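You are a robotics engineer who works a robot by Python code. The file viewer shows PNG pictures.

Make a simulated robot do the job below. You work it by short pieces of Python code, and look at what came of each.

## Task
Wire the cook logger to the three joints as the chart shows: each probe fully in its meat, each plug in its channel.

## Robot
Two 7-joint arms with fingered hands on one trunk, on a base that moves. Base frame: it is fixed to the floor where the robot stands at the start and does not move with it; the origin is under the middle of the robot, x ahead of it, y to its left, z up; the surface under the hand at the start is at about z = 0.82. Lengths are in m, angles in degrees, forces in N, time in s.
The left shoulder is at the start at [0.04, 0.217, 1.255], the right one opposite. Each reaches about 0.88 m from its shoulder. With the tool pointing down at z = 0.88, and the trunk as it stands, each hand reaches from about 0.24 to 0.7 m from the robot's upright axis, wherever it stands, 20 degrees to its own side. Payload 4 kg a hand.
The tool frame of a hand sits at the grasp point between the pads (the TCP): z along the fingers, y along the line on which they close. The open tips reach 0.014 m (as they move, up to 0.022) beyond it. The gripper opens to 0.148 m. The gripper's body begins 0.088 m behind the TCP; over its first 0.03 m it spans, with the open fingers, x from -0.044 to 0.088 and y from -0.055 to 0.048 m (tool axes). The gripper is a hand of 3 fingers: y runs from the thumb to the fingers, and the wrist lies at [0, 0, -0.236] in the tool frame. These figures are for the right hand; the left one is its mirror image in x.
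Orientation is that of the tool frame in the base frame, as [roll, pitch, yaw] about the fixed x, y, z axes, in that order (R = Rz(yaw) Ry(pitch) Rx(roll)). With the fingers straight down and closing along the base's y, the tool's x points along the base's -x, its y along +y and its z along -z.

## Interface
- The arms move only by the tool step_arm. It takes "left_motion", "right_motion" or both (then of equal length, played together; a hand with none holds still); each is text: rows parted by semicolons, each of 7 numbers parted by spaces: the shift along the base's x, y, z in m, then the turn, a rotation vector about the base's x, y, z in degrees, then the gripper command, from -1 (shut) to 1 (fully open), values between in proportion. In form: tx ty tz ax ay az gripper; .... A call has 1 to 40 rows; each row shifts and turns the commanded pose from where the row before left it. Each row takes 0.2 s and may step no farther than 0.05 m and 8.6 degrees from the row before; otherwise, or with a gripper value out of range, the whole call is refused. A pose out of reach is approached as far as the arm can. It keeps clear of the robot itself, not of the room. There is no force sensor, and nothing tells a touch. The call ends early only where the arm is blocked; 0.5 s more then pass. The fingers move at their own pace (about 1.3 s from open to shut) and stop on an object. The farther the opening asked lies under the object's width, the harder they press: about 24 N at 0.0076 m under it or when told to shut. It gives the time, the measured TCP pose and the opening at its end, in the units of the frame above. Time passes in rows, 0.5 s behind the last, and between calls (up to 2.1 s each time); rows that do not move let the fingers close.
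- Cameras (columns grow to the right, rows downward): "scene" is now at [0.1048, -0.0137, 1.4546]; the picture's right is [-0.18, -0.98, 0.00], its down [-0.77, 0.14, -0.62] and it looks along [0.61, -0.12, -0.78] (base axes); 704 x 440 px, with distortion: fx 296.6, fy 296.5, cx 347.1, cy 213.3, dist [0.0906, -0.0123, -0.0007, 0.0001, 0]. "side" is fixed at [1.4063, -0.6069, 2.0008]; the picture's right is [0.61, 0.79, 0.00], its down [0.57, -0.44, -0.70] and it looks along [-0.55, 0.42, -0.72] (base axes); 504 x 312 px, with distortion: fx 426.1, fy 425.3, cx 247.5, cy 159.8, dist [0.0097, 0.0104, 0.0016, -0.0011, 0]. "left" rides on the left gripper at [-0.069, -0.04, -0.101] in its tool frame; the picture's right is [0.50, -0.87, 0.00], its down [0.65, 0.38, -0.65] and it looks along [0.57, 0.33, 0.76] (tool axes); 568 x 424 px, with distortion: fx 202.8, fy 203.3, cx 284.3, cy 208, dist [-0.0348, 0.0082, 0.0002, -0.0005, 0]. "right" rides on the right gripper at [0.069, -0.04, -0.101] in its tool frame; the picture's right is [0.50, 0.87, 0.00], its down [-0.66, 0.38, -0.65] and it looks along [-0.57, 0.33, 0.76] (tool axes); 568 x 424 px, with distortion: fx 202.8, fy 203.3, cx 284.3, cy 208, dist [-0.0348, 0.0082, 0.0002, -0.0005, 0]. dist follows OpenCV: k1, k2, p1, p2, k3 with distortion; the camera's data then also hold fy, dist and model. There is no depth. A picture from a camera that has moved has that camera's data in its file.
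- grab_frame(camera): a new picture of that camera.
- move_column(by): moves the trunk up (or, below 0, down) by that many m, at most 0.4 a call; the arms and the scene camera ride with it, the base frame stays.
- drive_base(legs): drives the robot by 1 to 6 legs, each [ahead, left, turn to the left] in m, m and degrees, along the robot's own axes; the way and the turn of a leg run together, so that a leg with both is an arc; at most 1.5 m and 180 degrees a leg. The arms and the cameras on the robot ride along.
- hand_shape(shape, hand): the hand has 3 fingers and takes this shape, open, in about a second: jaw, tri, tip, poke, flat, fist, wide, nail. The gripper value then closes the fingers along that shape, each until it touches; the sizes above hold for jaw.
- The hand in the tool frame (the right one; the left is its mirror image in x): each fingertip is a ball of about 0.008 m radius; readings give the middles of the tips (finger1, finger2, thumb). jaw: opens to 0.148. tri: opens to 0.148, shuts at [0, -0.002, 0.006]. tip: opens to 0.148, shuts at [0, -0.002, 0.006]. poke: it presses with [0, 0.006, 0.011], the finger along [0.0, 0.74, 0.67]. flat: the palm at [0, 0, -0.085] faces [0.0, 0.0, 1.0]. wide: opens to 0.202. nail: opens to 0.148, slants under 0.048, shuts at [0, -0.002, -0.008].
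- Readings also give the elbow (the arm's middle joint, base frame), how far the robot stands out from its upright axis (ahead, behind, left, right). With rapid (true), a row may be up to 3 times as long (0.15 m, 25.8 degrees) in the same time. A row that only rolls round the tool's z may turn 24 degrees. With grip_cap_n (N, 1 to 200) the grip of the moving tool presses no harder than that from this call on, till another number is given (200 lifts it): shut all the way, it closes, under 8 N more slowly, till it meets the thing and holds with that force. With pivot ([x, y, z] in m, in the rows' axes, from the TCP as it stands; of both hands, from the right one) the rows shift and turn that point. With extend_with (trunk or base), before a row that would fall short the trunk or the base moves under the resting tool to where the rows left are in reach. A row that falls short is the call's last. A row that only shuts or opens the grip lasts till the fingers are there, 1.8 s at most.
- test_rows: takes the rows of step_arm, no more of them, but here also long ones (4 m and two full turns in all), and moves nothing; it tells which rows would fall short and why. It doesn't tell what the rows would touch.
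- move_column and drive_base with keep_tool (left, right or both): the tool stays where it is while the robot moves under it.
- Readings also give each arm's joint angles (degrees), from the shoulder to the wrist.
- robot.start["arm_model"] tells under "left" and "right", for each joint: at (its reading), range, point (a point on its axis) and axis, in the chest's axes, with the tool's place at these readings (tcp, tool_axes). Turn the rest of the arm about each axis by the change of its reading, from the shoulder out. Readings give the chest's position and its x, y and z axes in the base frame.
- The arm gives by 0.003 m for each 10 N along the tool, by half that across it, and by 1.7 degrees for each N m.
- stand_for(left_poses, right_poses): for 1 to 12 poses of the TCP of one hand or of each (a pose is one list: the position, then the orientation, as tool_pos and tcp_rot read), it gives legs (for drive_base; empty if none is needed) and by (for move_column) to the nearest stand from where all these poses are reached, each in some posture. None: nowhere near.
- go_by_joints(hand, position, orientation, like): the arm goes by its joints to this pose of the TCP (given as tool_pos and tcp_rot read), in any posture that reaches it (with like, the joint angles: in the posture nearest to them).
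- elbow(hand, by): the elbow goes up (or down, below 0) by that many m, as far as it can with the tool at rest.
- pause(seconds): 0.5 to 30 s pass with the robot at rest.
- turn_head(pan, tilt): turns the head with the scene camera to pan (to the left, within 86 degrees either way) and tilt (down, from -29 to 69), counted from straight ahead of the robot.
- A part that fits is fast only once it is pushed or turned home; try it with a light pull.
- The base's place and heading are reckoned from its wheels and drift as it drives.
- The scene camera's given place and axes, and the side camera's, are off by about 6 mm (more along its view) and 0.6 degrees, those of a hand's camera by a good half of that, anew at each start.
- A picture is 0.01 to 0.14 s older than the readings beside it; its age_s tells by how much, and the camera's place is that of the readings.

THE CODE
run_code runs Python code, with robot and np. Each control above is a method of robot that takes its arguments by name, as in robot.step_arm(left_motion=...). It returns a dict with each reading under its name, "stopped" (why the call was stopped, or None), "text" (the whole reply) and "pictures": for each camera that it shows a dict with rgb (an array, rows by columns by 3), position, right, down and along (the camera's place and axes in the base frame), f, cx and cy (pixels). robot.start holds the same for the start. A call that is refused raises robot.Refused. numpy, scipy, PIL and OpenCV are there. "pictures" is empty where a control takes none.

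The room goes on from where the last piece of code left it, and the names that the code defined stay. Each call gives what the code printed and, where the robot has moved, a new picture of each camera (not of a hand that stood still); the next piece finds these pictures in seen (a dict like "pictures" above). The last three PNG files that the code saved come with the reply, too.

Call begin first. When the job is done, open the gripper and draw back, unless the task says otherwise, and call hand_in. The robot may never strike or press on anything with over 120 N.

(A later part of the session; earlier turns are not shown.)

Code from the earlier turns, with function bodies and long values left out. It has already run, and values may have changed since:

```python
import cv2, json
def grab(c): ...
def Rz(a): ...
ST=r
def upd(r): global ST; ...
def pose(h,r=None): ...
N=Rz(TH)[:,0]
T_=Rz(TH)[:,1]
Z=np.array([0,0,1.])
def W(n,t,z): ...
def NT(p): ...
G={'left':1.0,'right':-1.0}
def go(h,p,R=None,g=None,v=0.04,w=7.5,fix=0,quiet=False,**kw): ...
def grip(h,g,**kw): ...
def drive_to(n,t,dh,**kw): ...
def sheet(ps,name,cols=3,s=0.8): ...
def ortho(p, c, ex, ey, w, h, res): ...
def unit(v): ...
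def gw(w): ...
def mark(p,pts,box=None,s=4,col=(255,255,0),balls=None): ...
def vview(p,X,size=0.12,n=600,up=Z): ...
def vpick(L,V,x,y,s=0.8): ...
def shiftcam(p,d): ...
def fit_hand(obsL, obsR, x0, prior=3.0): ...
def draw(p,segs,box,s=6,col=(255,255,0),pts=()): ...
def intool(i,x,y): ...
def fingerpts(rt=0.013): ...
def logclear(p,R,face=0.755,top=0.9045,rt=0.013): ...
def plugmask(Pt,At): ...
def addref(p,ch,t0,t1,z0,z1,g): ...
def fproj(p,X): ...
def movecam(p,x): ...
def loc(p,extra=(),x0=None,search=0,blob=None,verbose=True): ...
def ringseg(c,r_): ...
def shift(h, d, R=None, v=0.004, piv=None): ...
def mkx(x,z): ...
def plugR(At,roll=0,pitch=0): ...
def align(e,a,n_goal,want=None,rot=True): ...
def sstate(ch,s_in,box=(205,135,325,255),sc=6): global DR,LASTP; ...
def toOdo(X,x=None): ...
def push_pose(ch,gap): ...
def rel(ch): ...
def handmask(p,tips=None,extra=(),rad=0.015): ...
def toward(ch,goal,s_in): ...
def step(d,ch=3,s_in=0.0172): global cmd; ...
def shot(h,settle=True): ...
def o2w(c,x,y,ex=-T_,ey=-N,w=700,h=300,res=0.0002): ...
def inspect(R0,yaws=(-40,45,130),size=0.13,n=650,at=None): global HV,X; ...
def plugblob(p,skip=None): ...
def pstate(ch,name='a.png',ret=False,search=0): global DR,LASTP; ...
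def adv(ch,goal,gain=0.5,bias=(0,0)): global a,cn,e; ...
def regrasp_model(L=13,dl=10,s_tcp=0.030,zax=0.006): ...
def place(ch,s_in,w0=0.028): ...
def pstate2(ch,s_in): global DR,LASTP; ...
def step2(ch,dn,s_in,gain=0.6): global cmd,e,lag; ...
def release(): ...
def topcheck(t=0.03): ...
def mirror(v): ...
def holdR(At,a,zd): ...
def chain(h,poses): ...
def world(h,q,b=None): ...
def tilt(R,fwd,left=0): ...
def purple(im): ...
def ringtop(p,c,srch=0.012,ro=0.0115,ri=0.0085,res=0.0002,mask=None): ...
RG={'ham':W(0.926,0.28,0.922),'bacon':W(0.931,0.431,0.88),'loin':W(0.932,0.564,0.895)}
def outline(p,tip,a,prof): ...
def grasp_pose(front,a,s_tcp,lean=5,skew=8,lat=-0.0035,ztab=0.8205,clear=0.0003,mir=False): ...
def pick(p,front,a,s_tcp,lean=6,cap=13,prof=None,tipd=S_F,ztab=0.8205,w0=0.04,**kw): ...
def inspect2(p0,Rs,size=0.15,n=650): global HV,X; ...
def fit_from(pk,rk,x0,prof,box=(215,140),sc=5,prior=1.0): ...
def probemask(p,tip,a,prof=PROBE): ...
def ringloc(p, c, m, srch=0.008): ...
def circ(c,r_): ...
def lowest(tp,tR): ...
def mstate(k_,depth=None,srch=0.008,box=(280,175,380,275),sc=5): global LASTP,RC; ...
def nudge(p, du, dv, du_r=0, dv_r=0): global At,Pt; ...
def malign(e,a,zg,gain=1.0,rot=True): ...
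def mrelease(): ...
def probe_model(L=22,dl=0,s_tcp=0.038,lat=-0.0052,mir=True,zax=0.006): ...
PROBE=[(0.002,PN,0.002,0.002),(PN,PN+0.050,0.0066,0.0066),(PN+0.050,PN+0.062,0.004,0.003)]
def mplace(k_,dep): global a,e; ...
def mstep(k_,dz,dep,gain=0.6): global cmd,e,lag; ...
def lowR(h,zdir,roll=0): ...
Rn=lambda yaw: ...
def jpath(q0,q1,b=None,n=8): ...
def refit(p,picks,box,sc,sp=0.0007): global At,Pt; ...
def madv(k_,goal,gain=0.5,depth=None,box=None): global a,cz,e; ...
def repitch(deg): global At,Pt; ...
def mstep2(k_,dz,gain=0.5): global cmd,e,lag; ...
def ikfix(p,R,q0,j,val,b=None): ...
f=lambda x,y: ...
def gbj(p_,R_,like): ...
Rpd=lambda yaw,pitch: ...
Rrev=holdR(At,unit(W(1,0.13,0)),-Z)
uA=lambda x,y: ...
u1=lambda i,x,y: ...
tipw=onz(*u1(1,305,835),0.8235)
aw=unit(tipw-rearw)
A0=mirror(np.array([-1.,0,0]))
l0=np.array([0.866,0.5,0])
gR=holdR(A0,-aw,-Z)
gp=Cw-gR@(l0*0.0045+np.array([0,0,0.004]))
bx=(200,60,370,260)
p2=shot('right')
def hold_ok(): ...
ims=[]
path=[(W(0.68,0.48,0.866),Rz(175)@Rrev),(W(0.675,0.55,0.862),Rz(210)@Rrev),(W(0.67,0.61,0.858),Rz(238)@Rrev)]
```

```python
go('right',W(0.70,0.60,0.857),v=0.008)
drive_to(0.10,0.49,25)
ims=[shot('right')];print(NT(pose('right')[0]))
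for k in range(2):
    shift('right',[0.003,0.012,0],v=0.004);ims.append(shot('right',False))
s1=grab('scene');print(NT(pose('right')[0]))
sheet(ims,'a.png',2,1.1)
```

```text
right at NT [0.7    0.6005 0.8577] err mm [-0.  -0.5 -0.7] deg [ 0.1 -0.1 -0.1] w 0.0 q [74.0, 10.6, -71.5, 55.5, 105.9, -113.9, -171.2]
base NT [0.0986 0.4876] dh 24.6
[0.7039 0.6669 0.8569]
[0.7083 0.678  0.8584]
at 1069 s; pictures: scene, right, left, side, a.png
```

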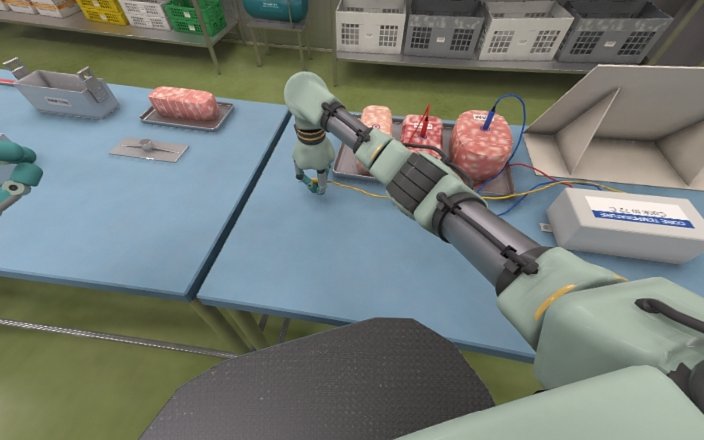

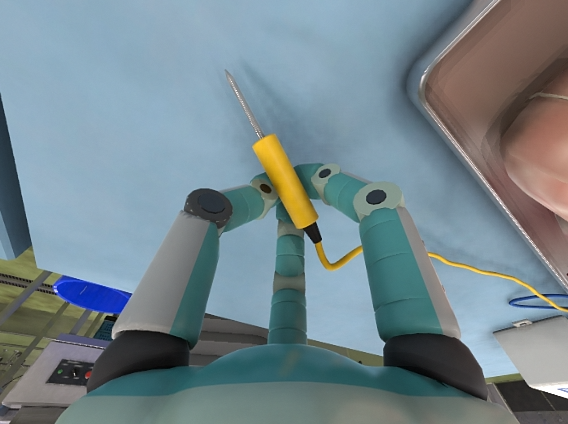

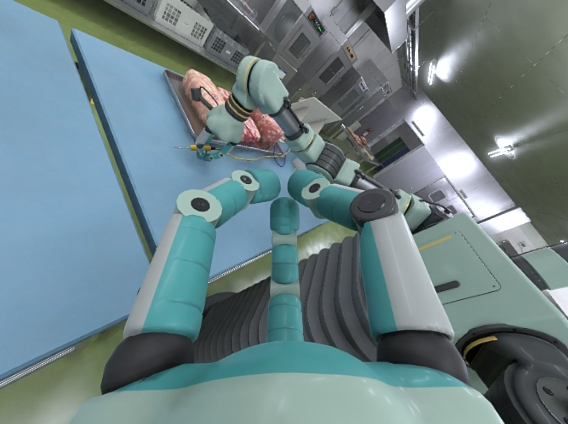

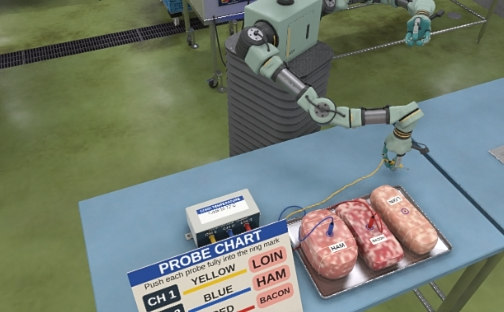

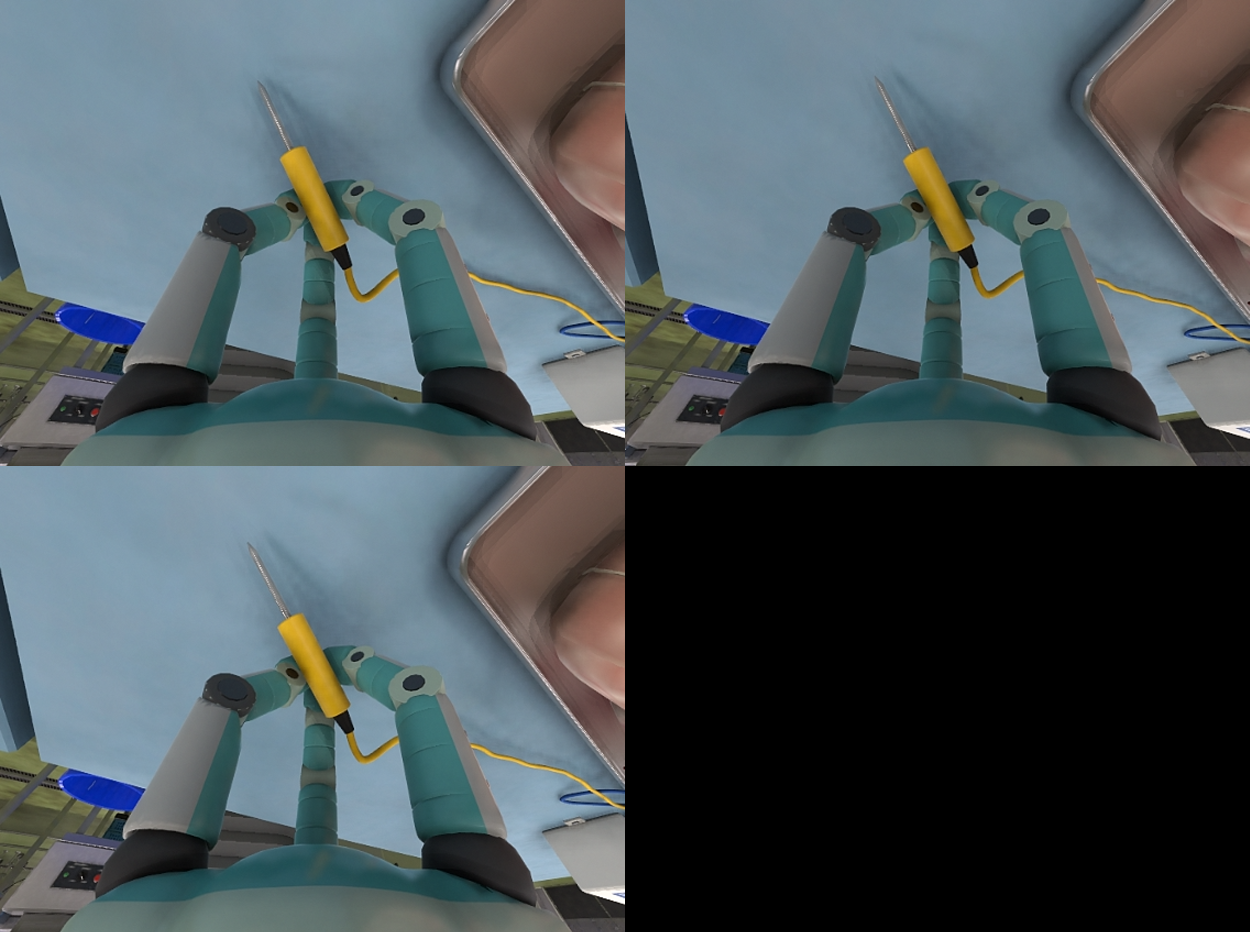

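```python
R_=Rz(-6)@pose('right')[1]
go('right',W(0.675,0.665,0.85),R_,v=0.006)
go('right',W(0.675,0.665,0.8375),R_,v=0.004)
grip('right',gw(0.018));grip('right',gw(0.03));grip('right',gw(0.04))
go('right',W(0.675,0.66,0.90),R_,v=0.012)
go('right',W(0.67,0.64,0.93),Rz(-90)@R_,v=0.012,w=7)
go('right',W(0.675,0.655,0.90),Rz(-175)@R_,v=0.012,w=7)
p=shot('right');c=W(0.67,0.64,0.8275);o=ortho(p,c,-T_,-N,900,600,0.0003)
sheet([o],'a.png',1,1.3)
```

```text
right at NT [0.6732 0.6648 0.8484] err mm [1.8 0.2 1.6] deg [0.1 0.2 0.1] w 0.0 q [61.6, 7.7, -49.2, 66.1, 98.6, -135.9, -152.2]
right at NT [0.6759 0.6646 0.8385] err mm [-0.9  0.4 -1. ] deg [-0.3  0.2  0.1] w 0.0 q [60.7, 7.5, -48.5, 64.8, 96.0, -133.7, -154.9]
right jaw w 0.0179 [[0.0151, 0.0088, 0.0054], [-0.0139, 0.0087, 0.0056], [0.0002, -0.0164, 0.0063]]
right jaw w 0.0292 [[0.0191, 0.0116, 0.0057], [-0.0191, 0.0104, 0.0064], [-0.0002, -0.023, 0.0063]]
right jaw w 0.0396 [[0.0246, 0.0138, 0.0057], [-0.0239, 0.0132, 0.0069], [-0.0001, -0.0287, 0.0066]]
right at NT [0.6762 0.6607 0.9009] err mm [-1.2 -0.7 -0.9] deg [ 0.2 -0.1 -0.3] w 0.0398 q [67.6, 10.1, -52.5, 68.8, 111.0, -142.0, -144.2]
right at NT [0.669  0.6414 0.9282] err mm [ 1.  -1.4  1.8] deg [ 0.2 -0.1  0. ] w 0.0398 q [77.6, 18.4, -69.9, 76.1, 120.0, -128.1, -54.7]
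right at NT [0.6741 0.6532 0.9   ] err mm [0.9 1.8 0. ] deg [0.3 0.2 0.1] w 0.0398 q [82.0, 17.1, -83.2, 71.6, 117.0, -111.9, 21.0]
at 1083 s; pictures: scene, right, side, a.png
```

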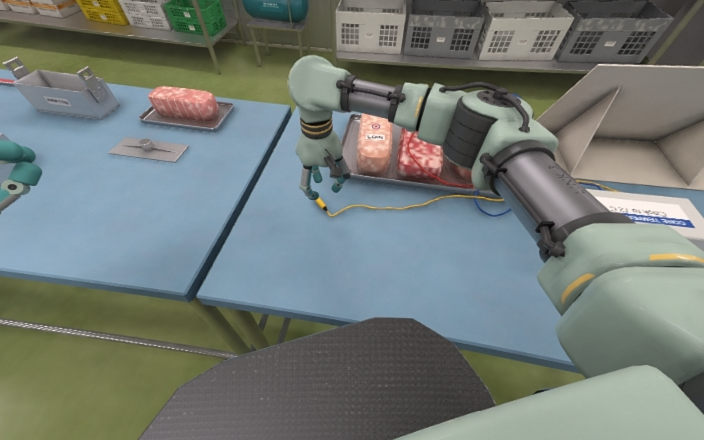

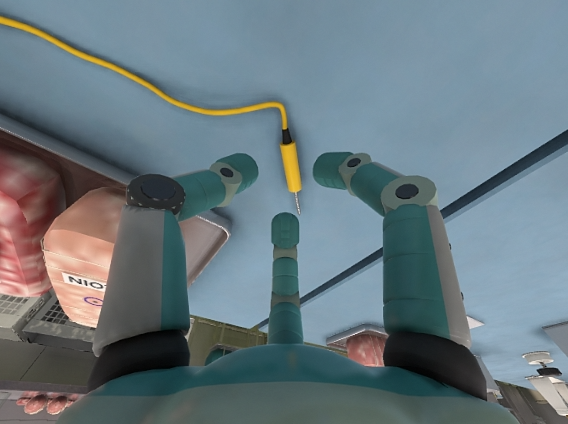

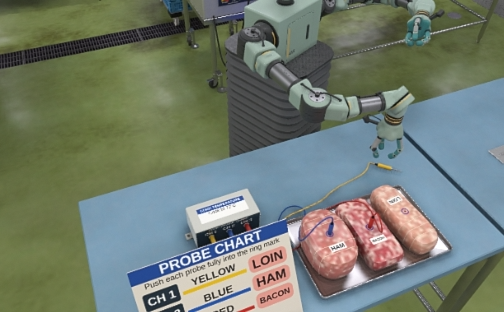

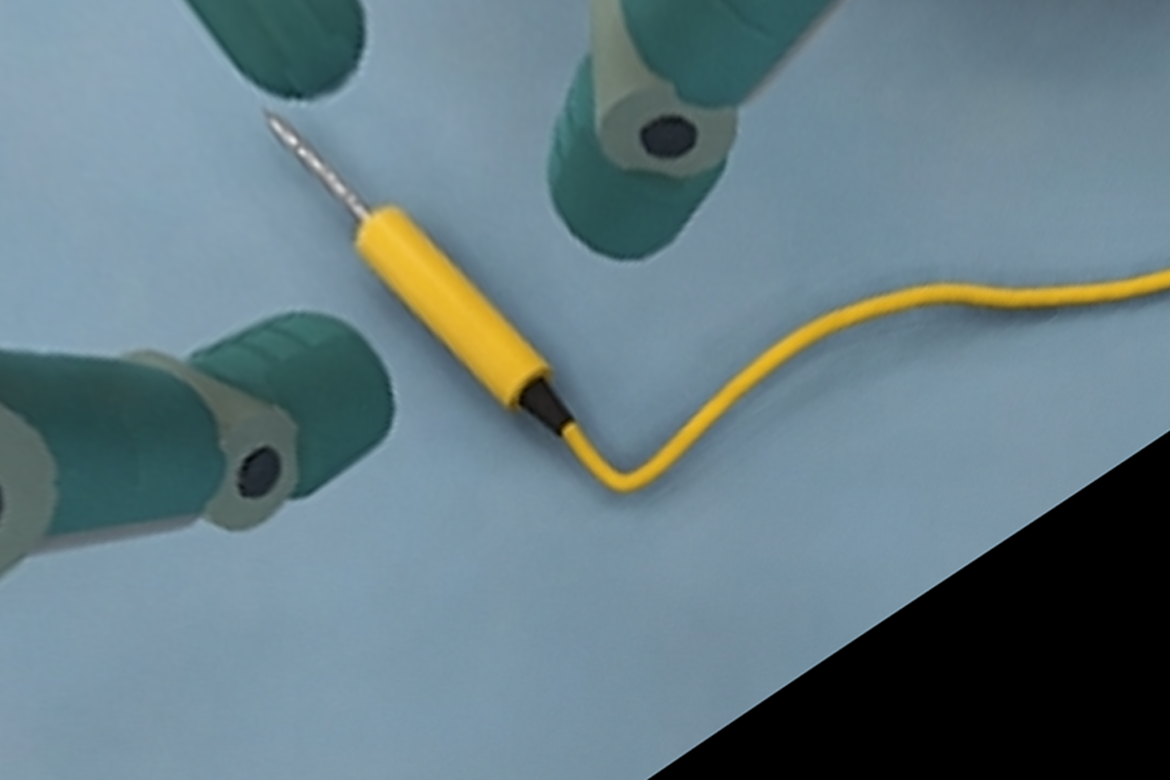

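```python
f=lambda x,y:o2w(c,x/1.3,y/1.3,w=900,h=600,res=0.0003)
rear=f(529,390);tipp=f(266,108);a=unit(tipp-rear);print(NT(rear),NT(tipp),NT(a),np.linalg.norm(tipp-rear))
gR=holdR(A0,a,-Z);Cw=rear+a*0.0175;gp=Cw-gR@(l0*0.0045);gp[2]=0.8195
go('right',gp+Z*0.045,gR,v=0.01,w=5)
upd(robot.hand_shape(shape='nail',hand='right'));G['right']=1.0;grip('right',gw(0.027))
go('right',gp+Z*0.012,gR,v=0.008)
p0=shot('right');d0=gp+Z*0.012-p0['tp'];print(NT(d0)*1000)
shift('right',NT(0.6*d0)+[0,0,-0.012],v=0.003)
p1=shot('right');print('down err',NT(gp-p1['tp'])*1000,p1['tips'])
bx=(215,135,375,295)
sheet([draw(p_,outline(p_,rear+a*0.09,a,PROBE),bx,4) for p_ in (p0,p1)],'a.png',2,1)
```

```text
[0.6698 0.6528 0.8275] [0.7349 0.7135 0.8275] [0.7313 0.682  0.    ] 0.08898630304815186
right at NT [0.6864 0.6611 0.8644] err mm [-0.7  0.3  0.1] deg [-0.2 -0.3  0.1] w 0.0398 q [79.3, 14.6, -84.8, 63.7, 113.3, -105.8, 34.1]
right nail w 0.0279 [[0.0181, 0.0111, -0.0085], [-0.0193, 0.0111, -0.0081], [0.0006, -0.0221, -0.0081]]
right at NT [0.6855 0.662  0.8315] err mm [ 0.2 -0.6  0. ] deg [-0.1  0.1  0. ] w 0.0274 q [76.1, 13.8, -84.8, 61.9, 108.8, -102.3, 31.7]
[ 0.0021 -0.8262 -0.0953]
down err [ 0.4008 -1.6856 -0.6678] [[ 0.0181  0.0111 -0.0085]
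 [-0.0193  0.0111 -0.0081]
 [ 0.0006 -0.0221 -0.0081]]
at 1093 s; pictures: scene, right, side, a.png
```

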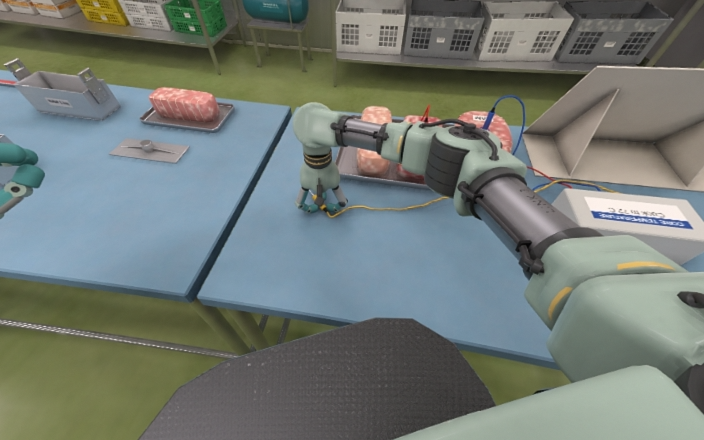

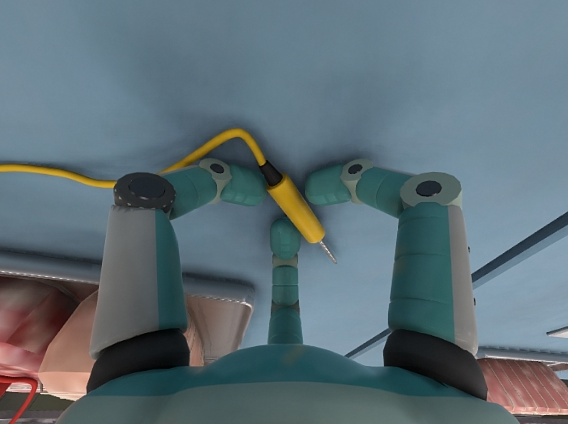

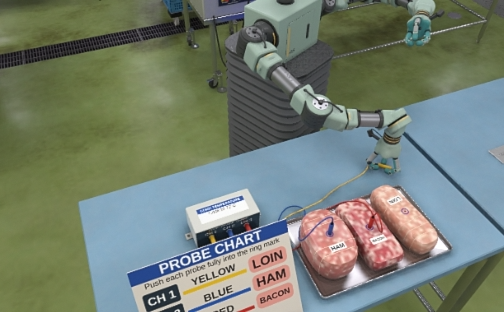

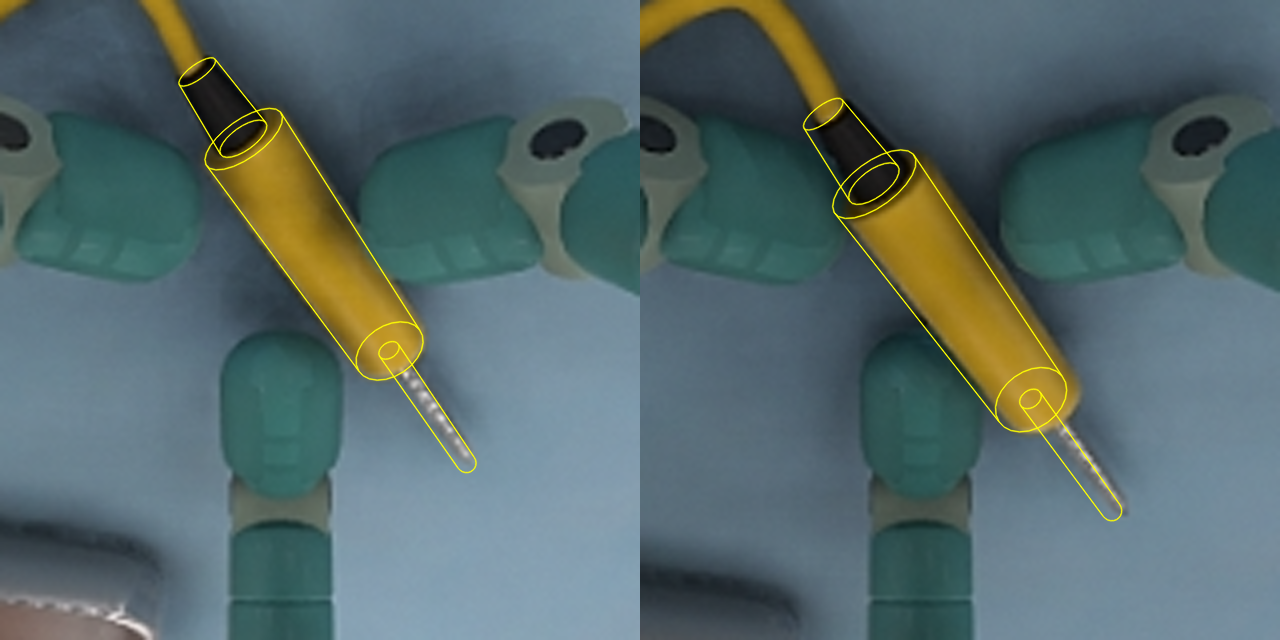

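```python
shift('right',[0,0,-0.001],v=0.002);print(NT(pose('right')[0]))
grip('right',-1,grip_cap_n=6);upd(robot.pause(seconds=1.0))
ims=[]
def look():
    p=shot('right',False);f=p['tips'];gap=f[0]@l0-(f[1]@l0+f[2]@l0)/2;print('gap',round(gap*1000,1),f.tolist(),NT(p['tp']));ims.append(mark(p,[],bx,4));return p
look()
shift('right',[0,0,0.012],v=0.004);look()
upd(robot.pause(seconds=8));look()
sheet(ims,'a.png',2,1)
```

```text
[0.686  0.6631 0.8204]
right nail w 0.0194 [[0.0174, 0.0103, -0.0074], [-0.0133, 0.0069, -0.0075], [0.0004, -0.0188, -0.008]]
gap 25.1 [[0.0152, 0.0086, -0.0087], [-0.0125, 0.005, -0.0105], [0.0004, -0.0147, -0.0095]] [0.6858 0.6632 0.8183]
gap 25.1 [[0.0152, 0.0086, -0.0087], [-0.0125, 0.005, -0.0105], [0.0004, -0.0147, -0.0095]] [0.6856 0.6622 0.8299]
gap 25.1 [[0.0152, 0.0086, -0.0087], [-0.0125, 0.005, -0.0105], [0.0004, -0.0147, -0.0095]] [0.6859 0.6621 0.8303]
at 1105 s; pictures: scene, right, side, a.png
```

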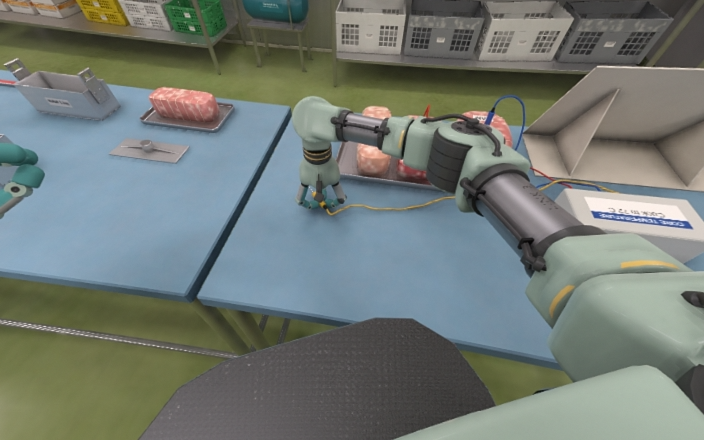

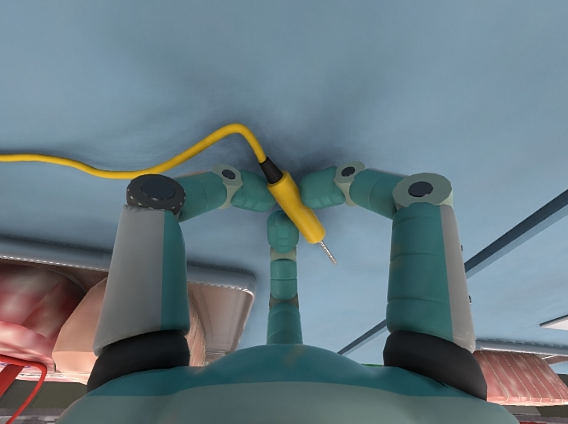

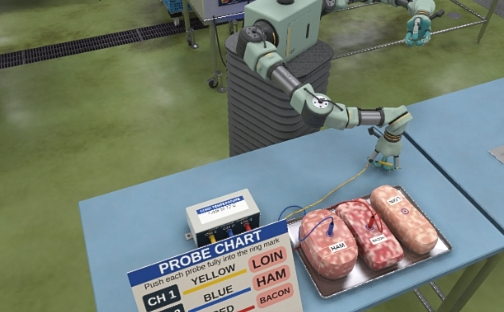

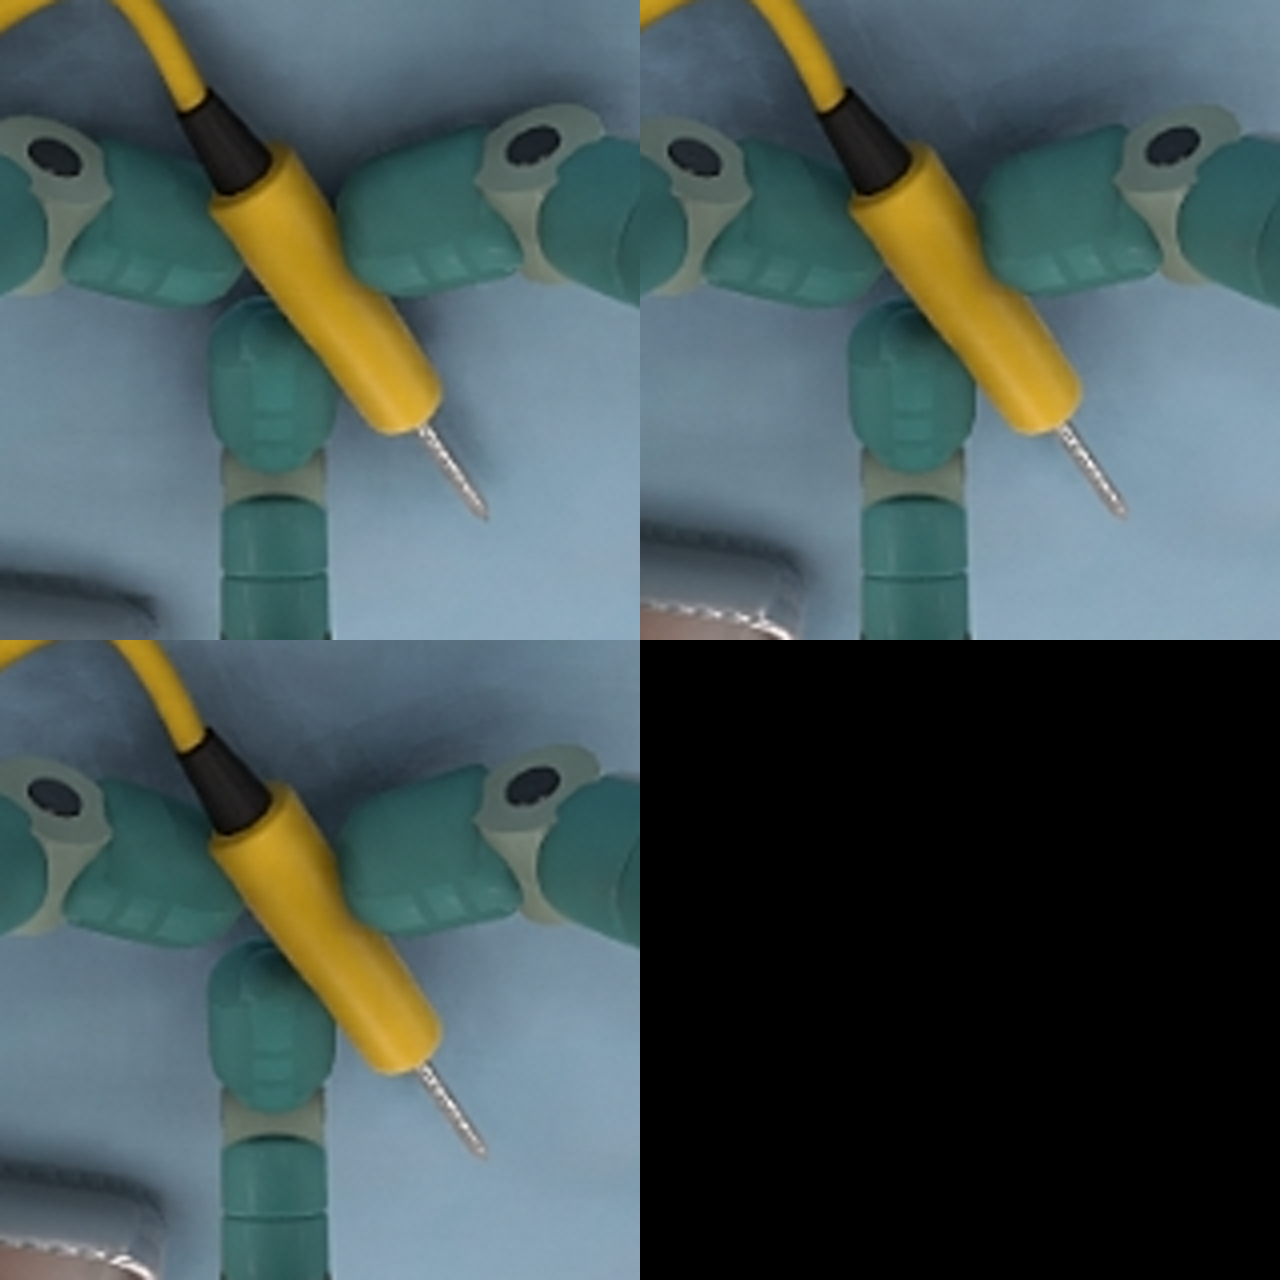

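```python
ims=[];bx=(100,20,420,300)
def look(s=2):
    p=shot('right',False);f=p['tips'];gap=f[0]@l0-(f[1]@l0+f[2]@l0)/2;print('gap',round(gap*1000,1),f.tolist(),NT(p['tp']));ims.append(mark(p,[],bx,s));return gap
gN=gR.copy()
for hd,p_ in ((75,W(0.69,0.675,0.836)),(105,W(0.69,0.685,0.838)),(135,W(0.69,0.68,0.84)),(165,W(0.69,0.67,0.84))):
    go('right',p_,Rz(hd-43)@gN,v=0.005,w=4)
    if look()<0.022:break
sheet(ims,'a.png',2,1)
```

```text
right at NT [0.6902 0.6757 0.8348] err mm [-0.2 -0.7  1.2] deg [0.1 0.  0.3] w 0.0181 q [74.9, 10.9, -80.7, 57.2, 107.3, -105.4, -1.2]
gap 25.1 [[0.0152, 0.0086, -0.0087], [-0.0125, 0.005, -0.0105], [0.0004, -0.0147, -0.0095]] [0.6899 0.6753 0.8338]
right at NT [0.6889 0.6844 0.8382] err mm [ 1.1  0.6 -0.2] deg [ 0.2 -0.1 -0.3] w 0.0181 q [74.1, 8.7, -77.4, 54.5, 105.7, -107.8, -31.9]
gap 25.1 [[0.0152, 0.0086, -0.0087], [-0.0125, 0.005, -0.0105], [0.0004, -0.0147, -0.0095]] [0.6894 0.6847 0.8373]
right at NT [0.6909 0.6784 0.8408] err mm [-0.9  1.6 -0.8] deg [-0.1 -0.   0.4] w 0.0174 q [73.6, 9.8, -76.2, 56.1, 105.6, -108.7, -60.7]
gap 25.1 [[0.0152, 0.0086, -0.0087], [-0.0125, 0.005, -0.0105], [0.0004, -0.0147, -0.0095]] [0.691  0.6788 0.8396]
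right at NT [0.6899 0.6697 0.8404] err mm [ 0.1  0.3 -0.4] deg [ 0.1  0.1 -0.3] w 0.0175 q [72.1, 11.2, -73.4, 58.8, 104.5, -111.3, -89.7]
gap 25.1 [[0.0152, 0.0086, -0.0087], [-0.0125, 0.005, -0.0105], [0.0004, -0.0147, -0.0095]] [0.6899 0.6703 0.8389]
at 1114 s; pictures: scene, right, side, a.png
```

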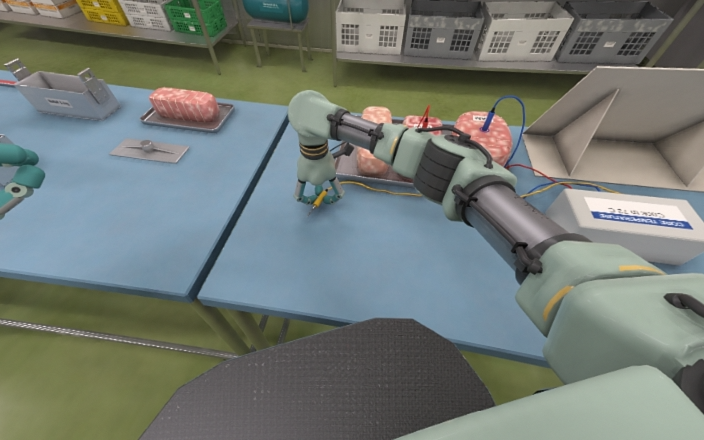

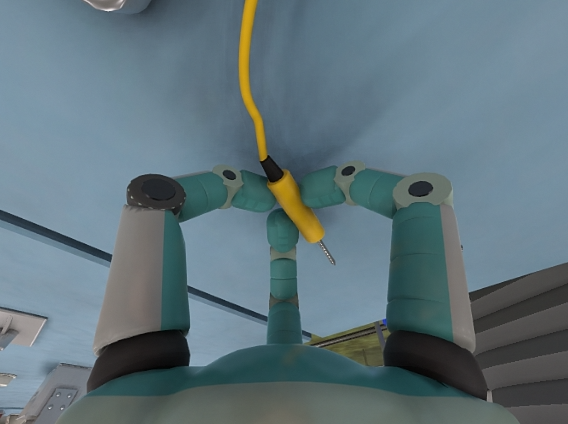

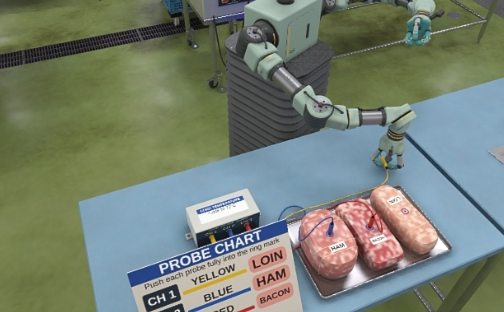

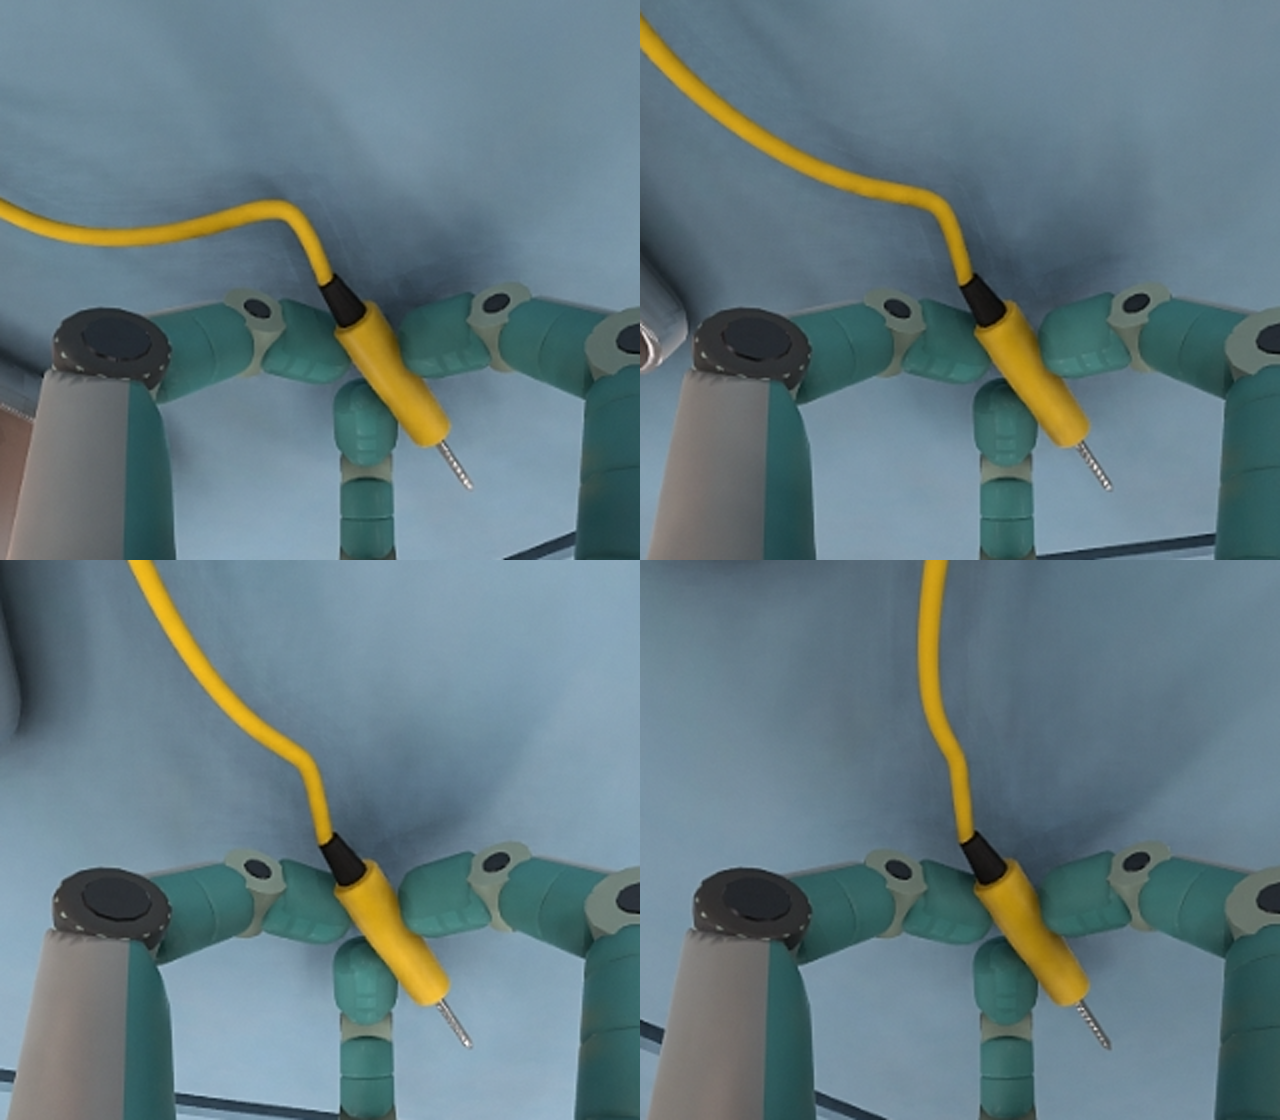

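```python
Pt=l0*0.0048+np.array([0,0,-0.0085])+A0*0.0725;At=A0.copy()
ims=[];bx=(160,60,440,310)
path=[(W(0.70,0.62,0.89),Rpd(0,90)),(W(0.73,0.58,0.98),Rpd(5,50)),(W(0.78,0.55,1.03),Rpd(10,0))]
t=chain('right',path+[(RG['loin']+Z*0.03-Rpd(5,0)@Pt,Rpd(5,0))])
if 'every row' in t:
    for p_,R_ in path:
        go('right',p_,R_,v=0.01,w=4);print(NT(np.array(ST['right_elbow'])))
        if look(2.3)<0.022:break
sheet(ims,'a.png',2,1)
```

```text
[1, 3, 6, 8] every row is in reach
right at NT [0.7021 0.622  0.8886] err mm [-2.1 -2.   1.4] deg [-0.2 -0.3 -0.2] w 0.017 q [75.1, 19.6, -71.8, 69.0, 112.6, -119.0, -99.0]
[0.5828 0.3676 1.1029]
gap 24.2 [[0.0152, 0.0086, -0.0087], [-0.0106, 0.0053, -0.0098], [0.0004, -0.0147, -0.0095]] [0.7015 0.6222 0.8886]
right at NT [0.7294 0.5794 0.9803] err mm [ 0.6  0.6 -0.3] deg [-0.  -0.   0.1] w 0.0171 q [78.4, 32.4, -78.1, 108.6, 84.5, -122.9, -79.4]
[0.5884 0.2845 1.1267]
gap 25.2 [[0.0164, 0.0084, -0.0096], [-0.0106, 0.0053, -0.0098], [0.0004, -0.0147, -0.0095]] [0.7286 0.5795 0.9801]
right at NT [0.7796 0.5497 1.029 ] err mm [0.4 0.3 1. ] deg [-0.  -0.1 -0.1] w 0.017 q [70.5, 40.1, -94.3, 114.9, 15.8, -111.8, -74.7]
[0.5706 0.2353 1.0849]
gap 25.7 [[0.0166, 0.0092, -0.009], [-0.0106, 0.0053, -0.0098], [0.0004, -0.0147, -0.0095]] [0.7794 0.5502 1.0288]
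at 1122 s; pictures: scene, right, side, a.png
```

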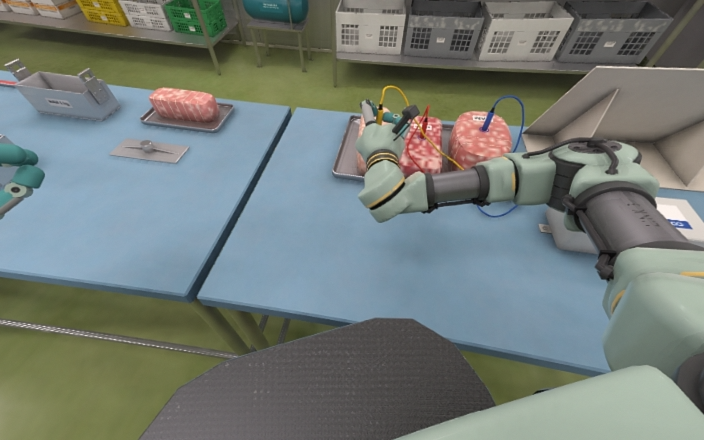

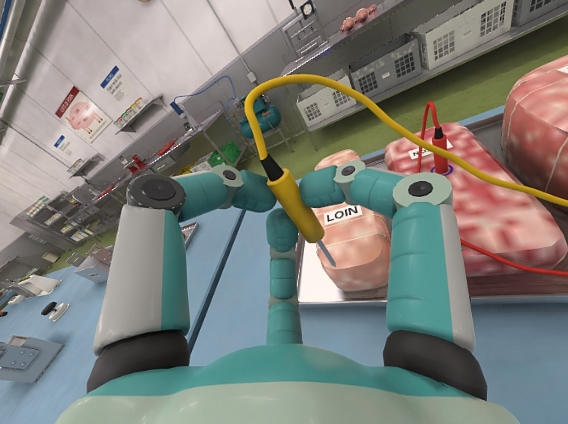

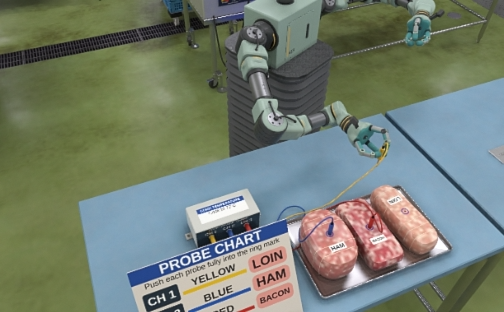

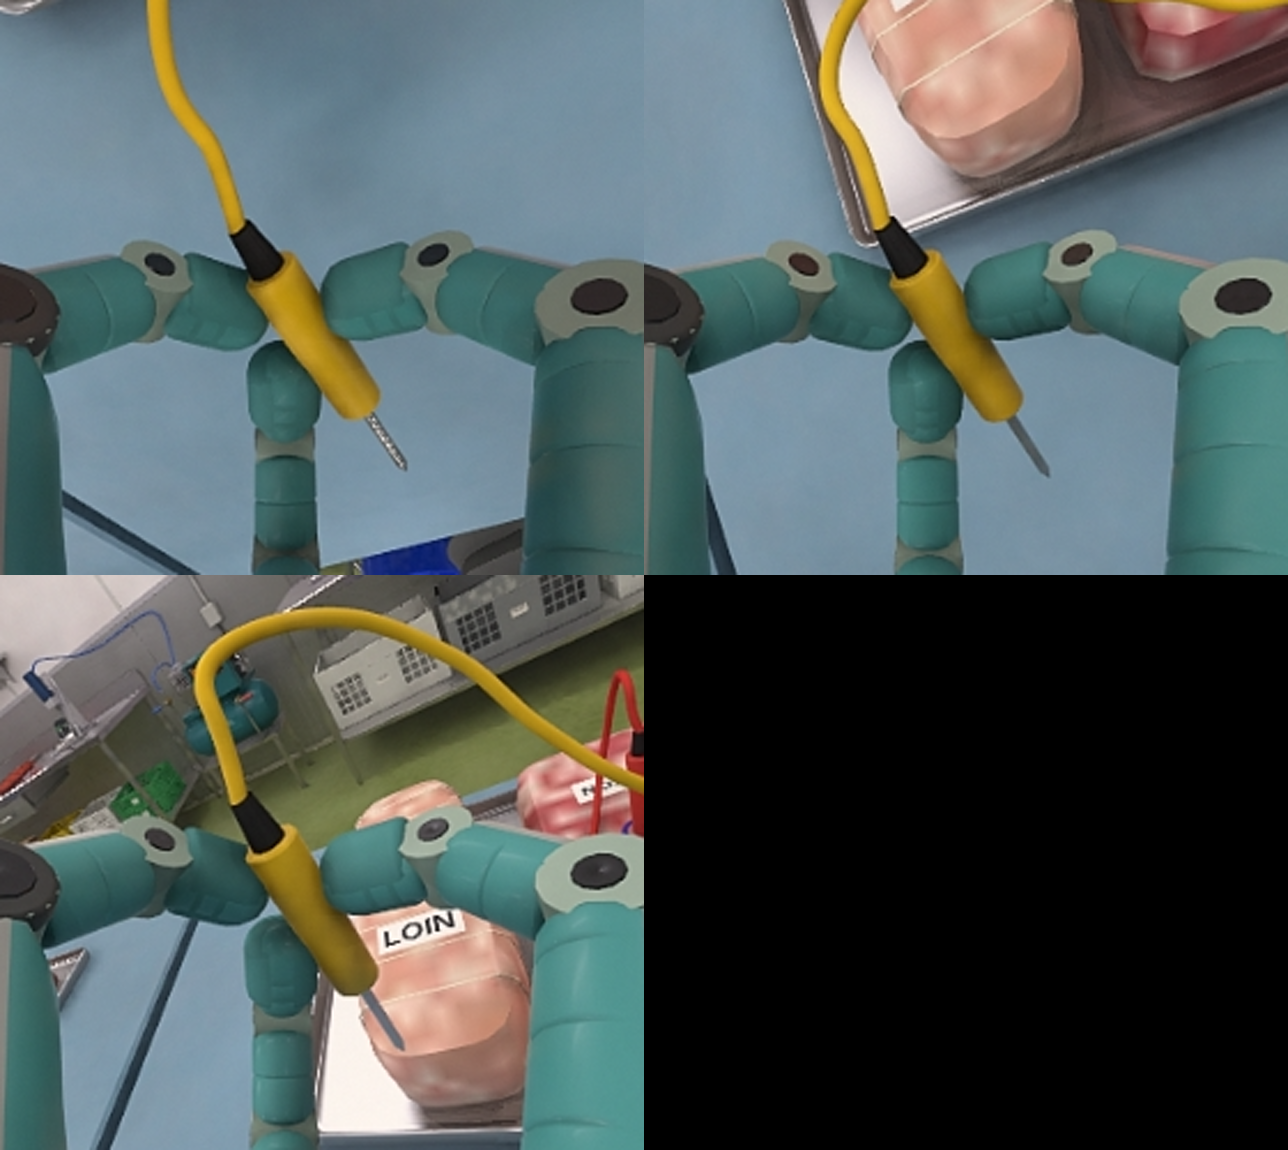

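```python
RLo=Rpd(8,0)
go('right',W(0.85,0.555,1.035),RLo,v=0.01,w=4)
go('right',RG['loin']+Z*0.025-RLo@Pt,RLo,v=0.008,w=4)
p=shot('right');print(p['tips'],NT(np.array(ST['right_elbow'])))
bx=(250,145,380,295)
sheet([mark(p,[],bx,5.5),draw(p,outline(p,p['tp']+p['tR']@Pt,p['tR']@At,PROBE)+[circ(RG['loin'],0.012)],bx,5.5)],'a.png',2,1)
```

```text
right at NT [0.8508 0.5527 1.035 ] err mm [-0.8  2.3  0. ] deg [ 0.   0.4 -0.1] w 0.017 q [75.3, 37.9, -96.1, 100.4, 13.1, -98.1, -77.2]
right at NT [0.936  0.5679 0.9969] err mm [ 0.9 -3.1 -1.7] deg [ 0.2 -0.1  0.1] w 0.017 q [76.5, 30.0, -102.1, 73.4, 4.3, -76.3, -74.9]
[[ 0.0166  0.0092 -0.009 ]
 [-0.0118  0.0051 -0.0102]
 [ 0.0004 -0.0147 -0.0095]] [0.585  0.2983 1.1045]
at 1128 s; pictures: scene, right, side, a.png
```

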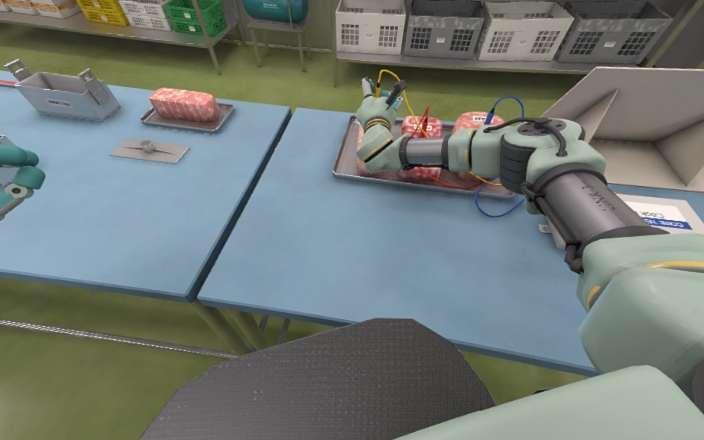

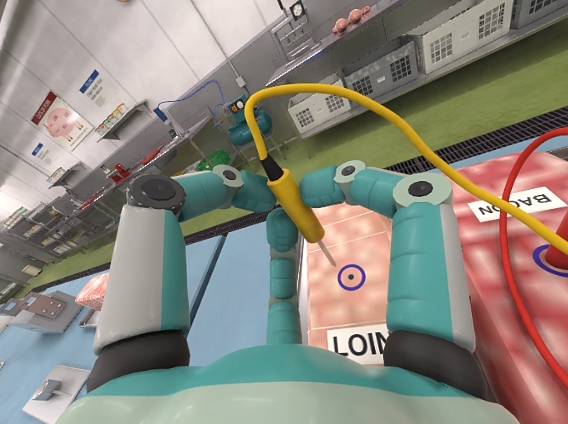

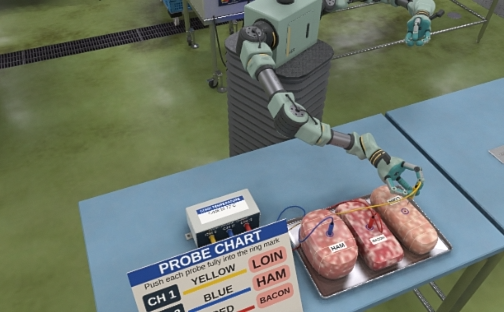

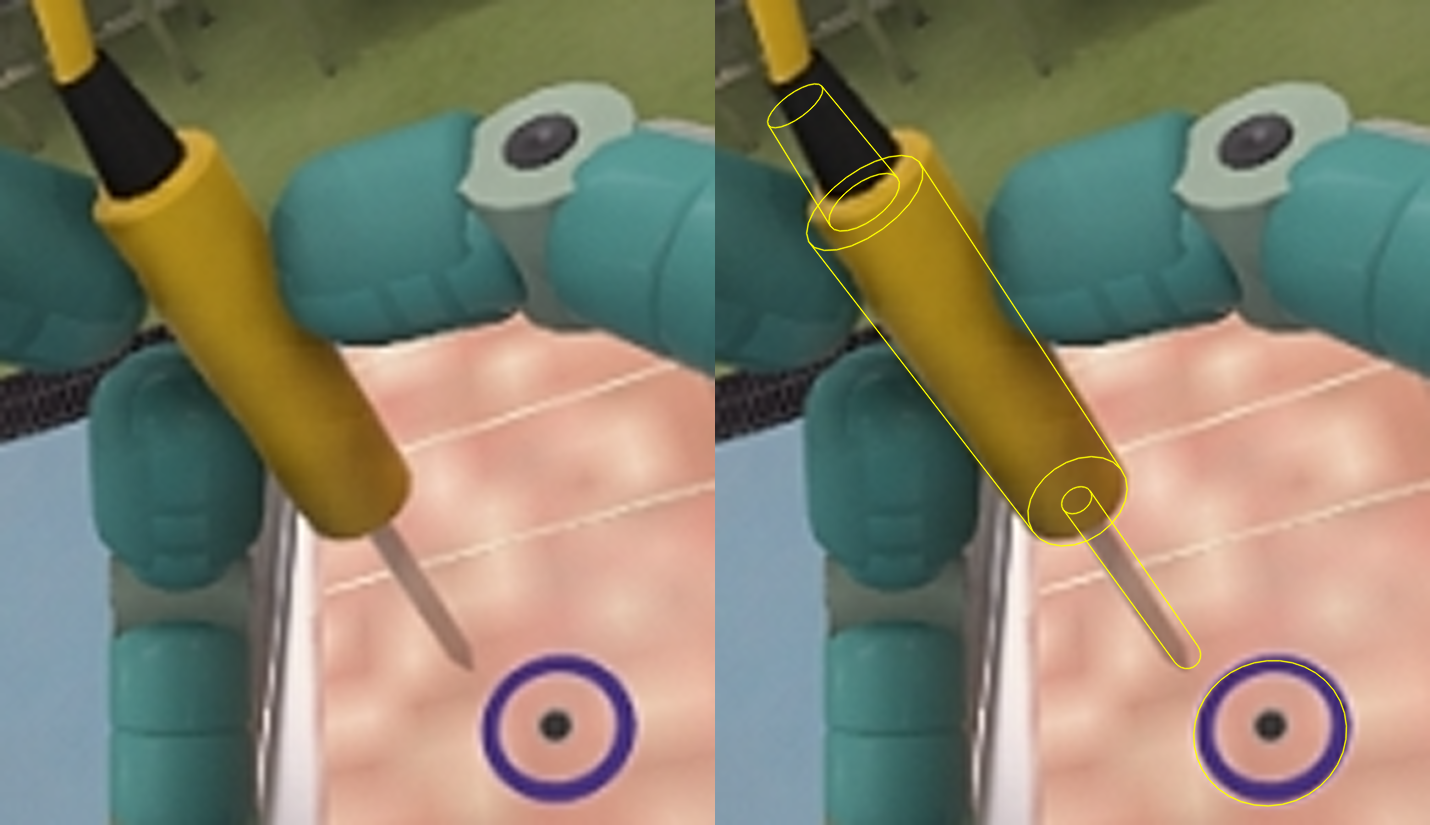

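```python
refit(p,[(0,473,671),(0.04,360,493),(0.09,158,177),(0.102,82,70)],bx,5.5,sp=0.002)
i0=cv2.resize(draw(p,outline(p,p['tp']+p['tR']@Pt,p['tR']@At,PROBE),(250,145,400,295),4),(500,500))
def lowestN(tp,tR):
    o=[]
    for u in (np.array([0.866,0.5,0]),np.array([-0.866,0.5,0]),np.array([0,-1.,0])):
        o+=[u*0.014+[0,0,-0.009],u*0.0385+[0,0,-0.013],u*0.054+[0,0,-0.042],u*0.04+[0,0,-0.088]]
    return min((tp+tR@x)[2] for x in o)-0.0095
lowestJ=lowest;lowest=lowestN
BX=(285,200,385,300);RC=None
e,a,im=mstate('loin',box=BX)
malign(e,a,10);upd(robot.pause(seconds=0.5))
e,a,im0=mstate('loin',box=BX)
malign(e,a,3);upd(robot.pause(seconds=0.5))
e,a,im=mstate('loin',srch=0.003,box=BX)
sheet([i0,im0[1],im[0],im[1]],'a.png',2,1.3);print(ST['right_fingertips'],NT(np.array(ST['right_elbow'])))
```

```text
refit [ 2.26 -1.11 -0.07 -2.06 -3.63] [ 0.1 -0.6  0.3  1.  -2.4 -1.2  1.9  0.8  1.1 -0.6 -0. ] [-0.0311  0.0633 -0.0112] [-0.5174  0.855  -0.0363]
tip-hole [-4.8  3.6 28.1] dev [-2.3  0.7] ring [0.9297 0.5582 0.8977] [ 0.71 69.  ] knuckle 42.2 w 0.017
tip-hole [-1.5 -0.8 10. ] dev [-0.3  0.1] ring [0.9308 0.5581 0.8977] [ 0.72 61.  ] knuckle 22.5 w 0.017
tip-hole [1.  1.7 0.5] dev [0.1 0.2] ring [0.9293 0.5585 0.8977] [ 0.72 61.  ] knuckle 12.8 w 0.0171
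[[0.0166, 0.0092, -0.009], [-0.011, 0.0053, -0.0098], [-0.0003, -0.0151, -0.0102]] [0.5785 0.3097 1.0805]
at 1131 s; pictures: scene, right, side, a.png
```

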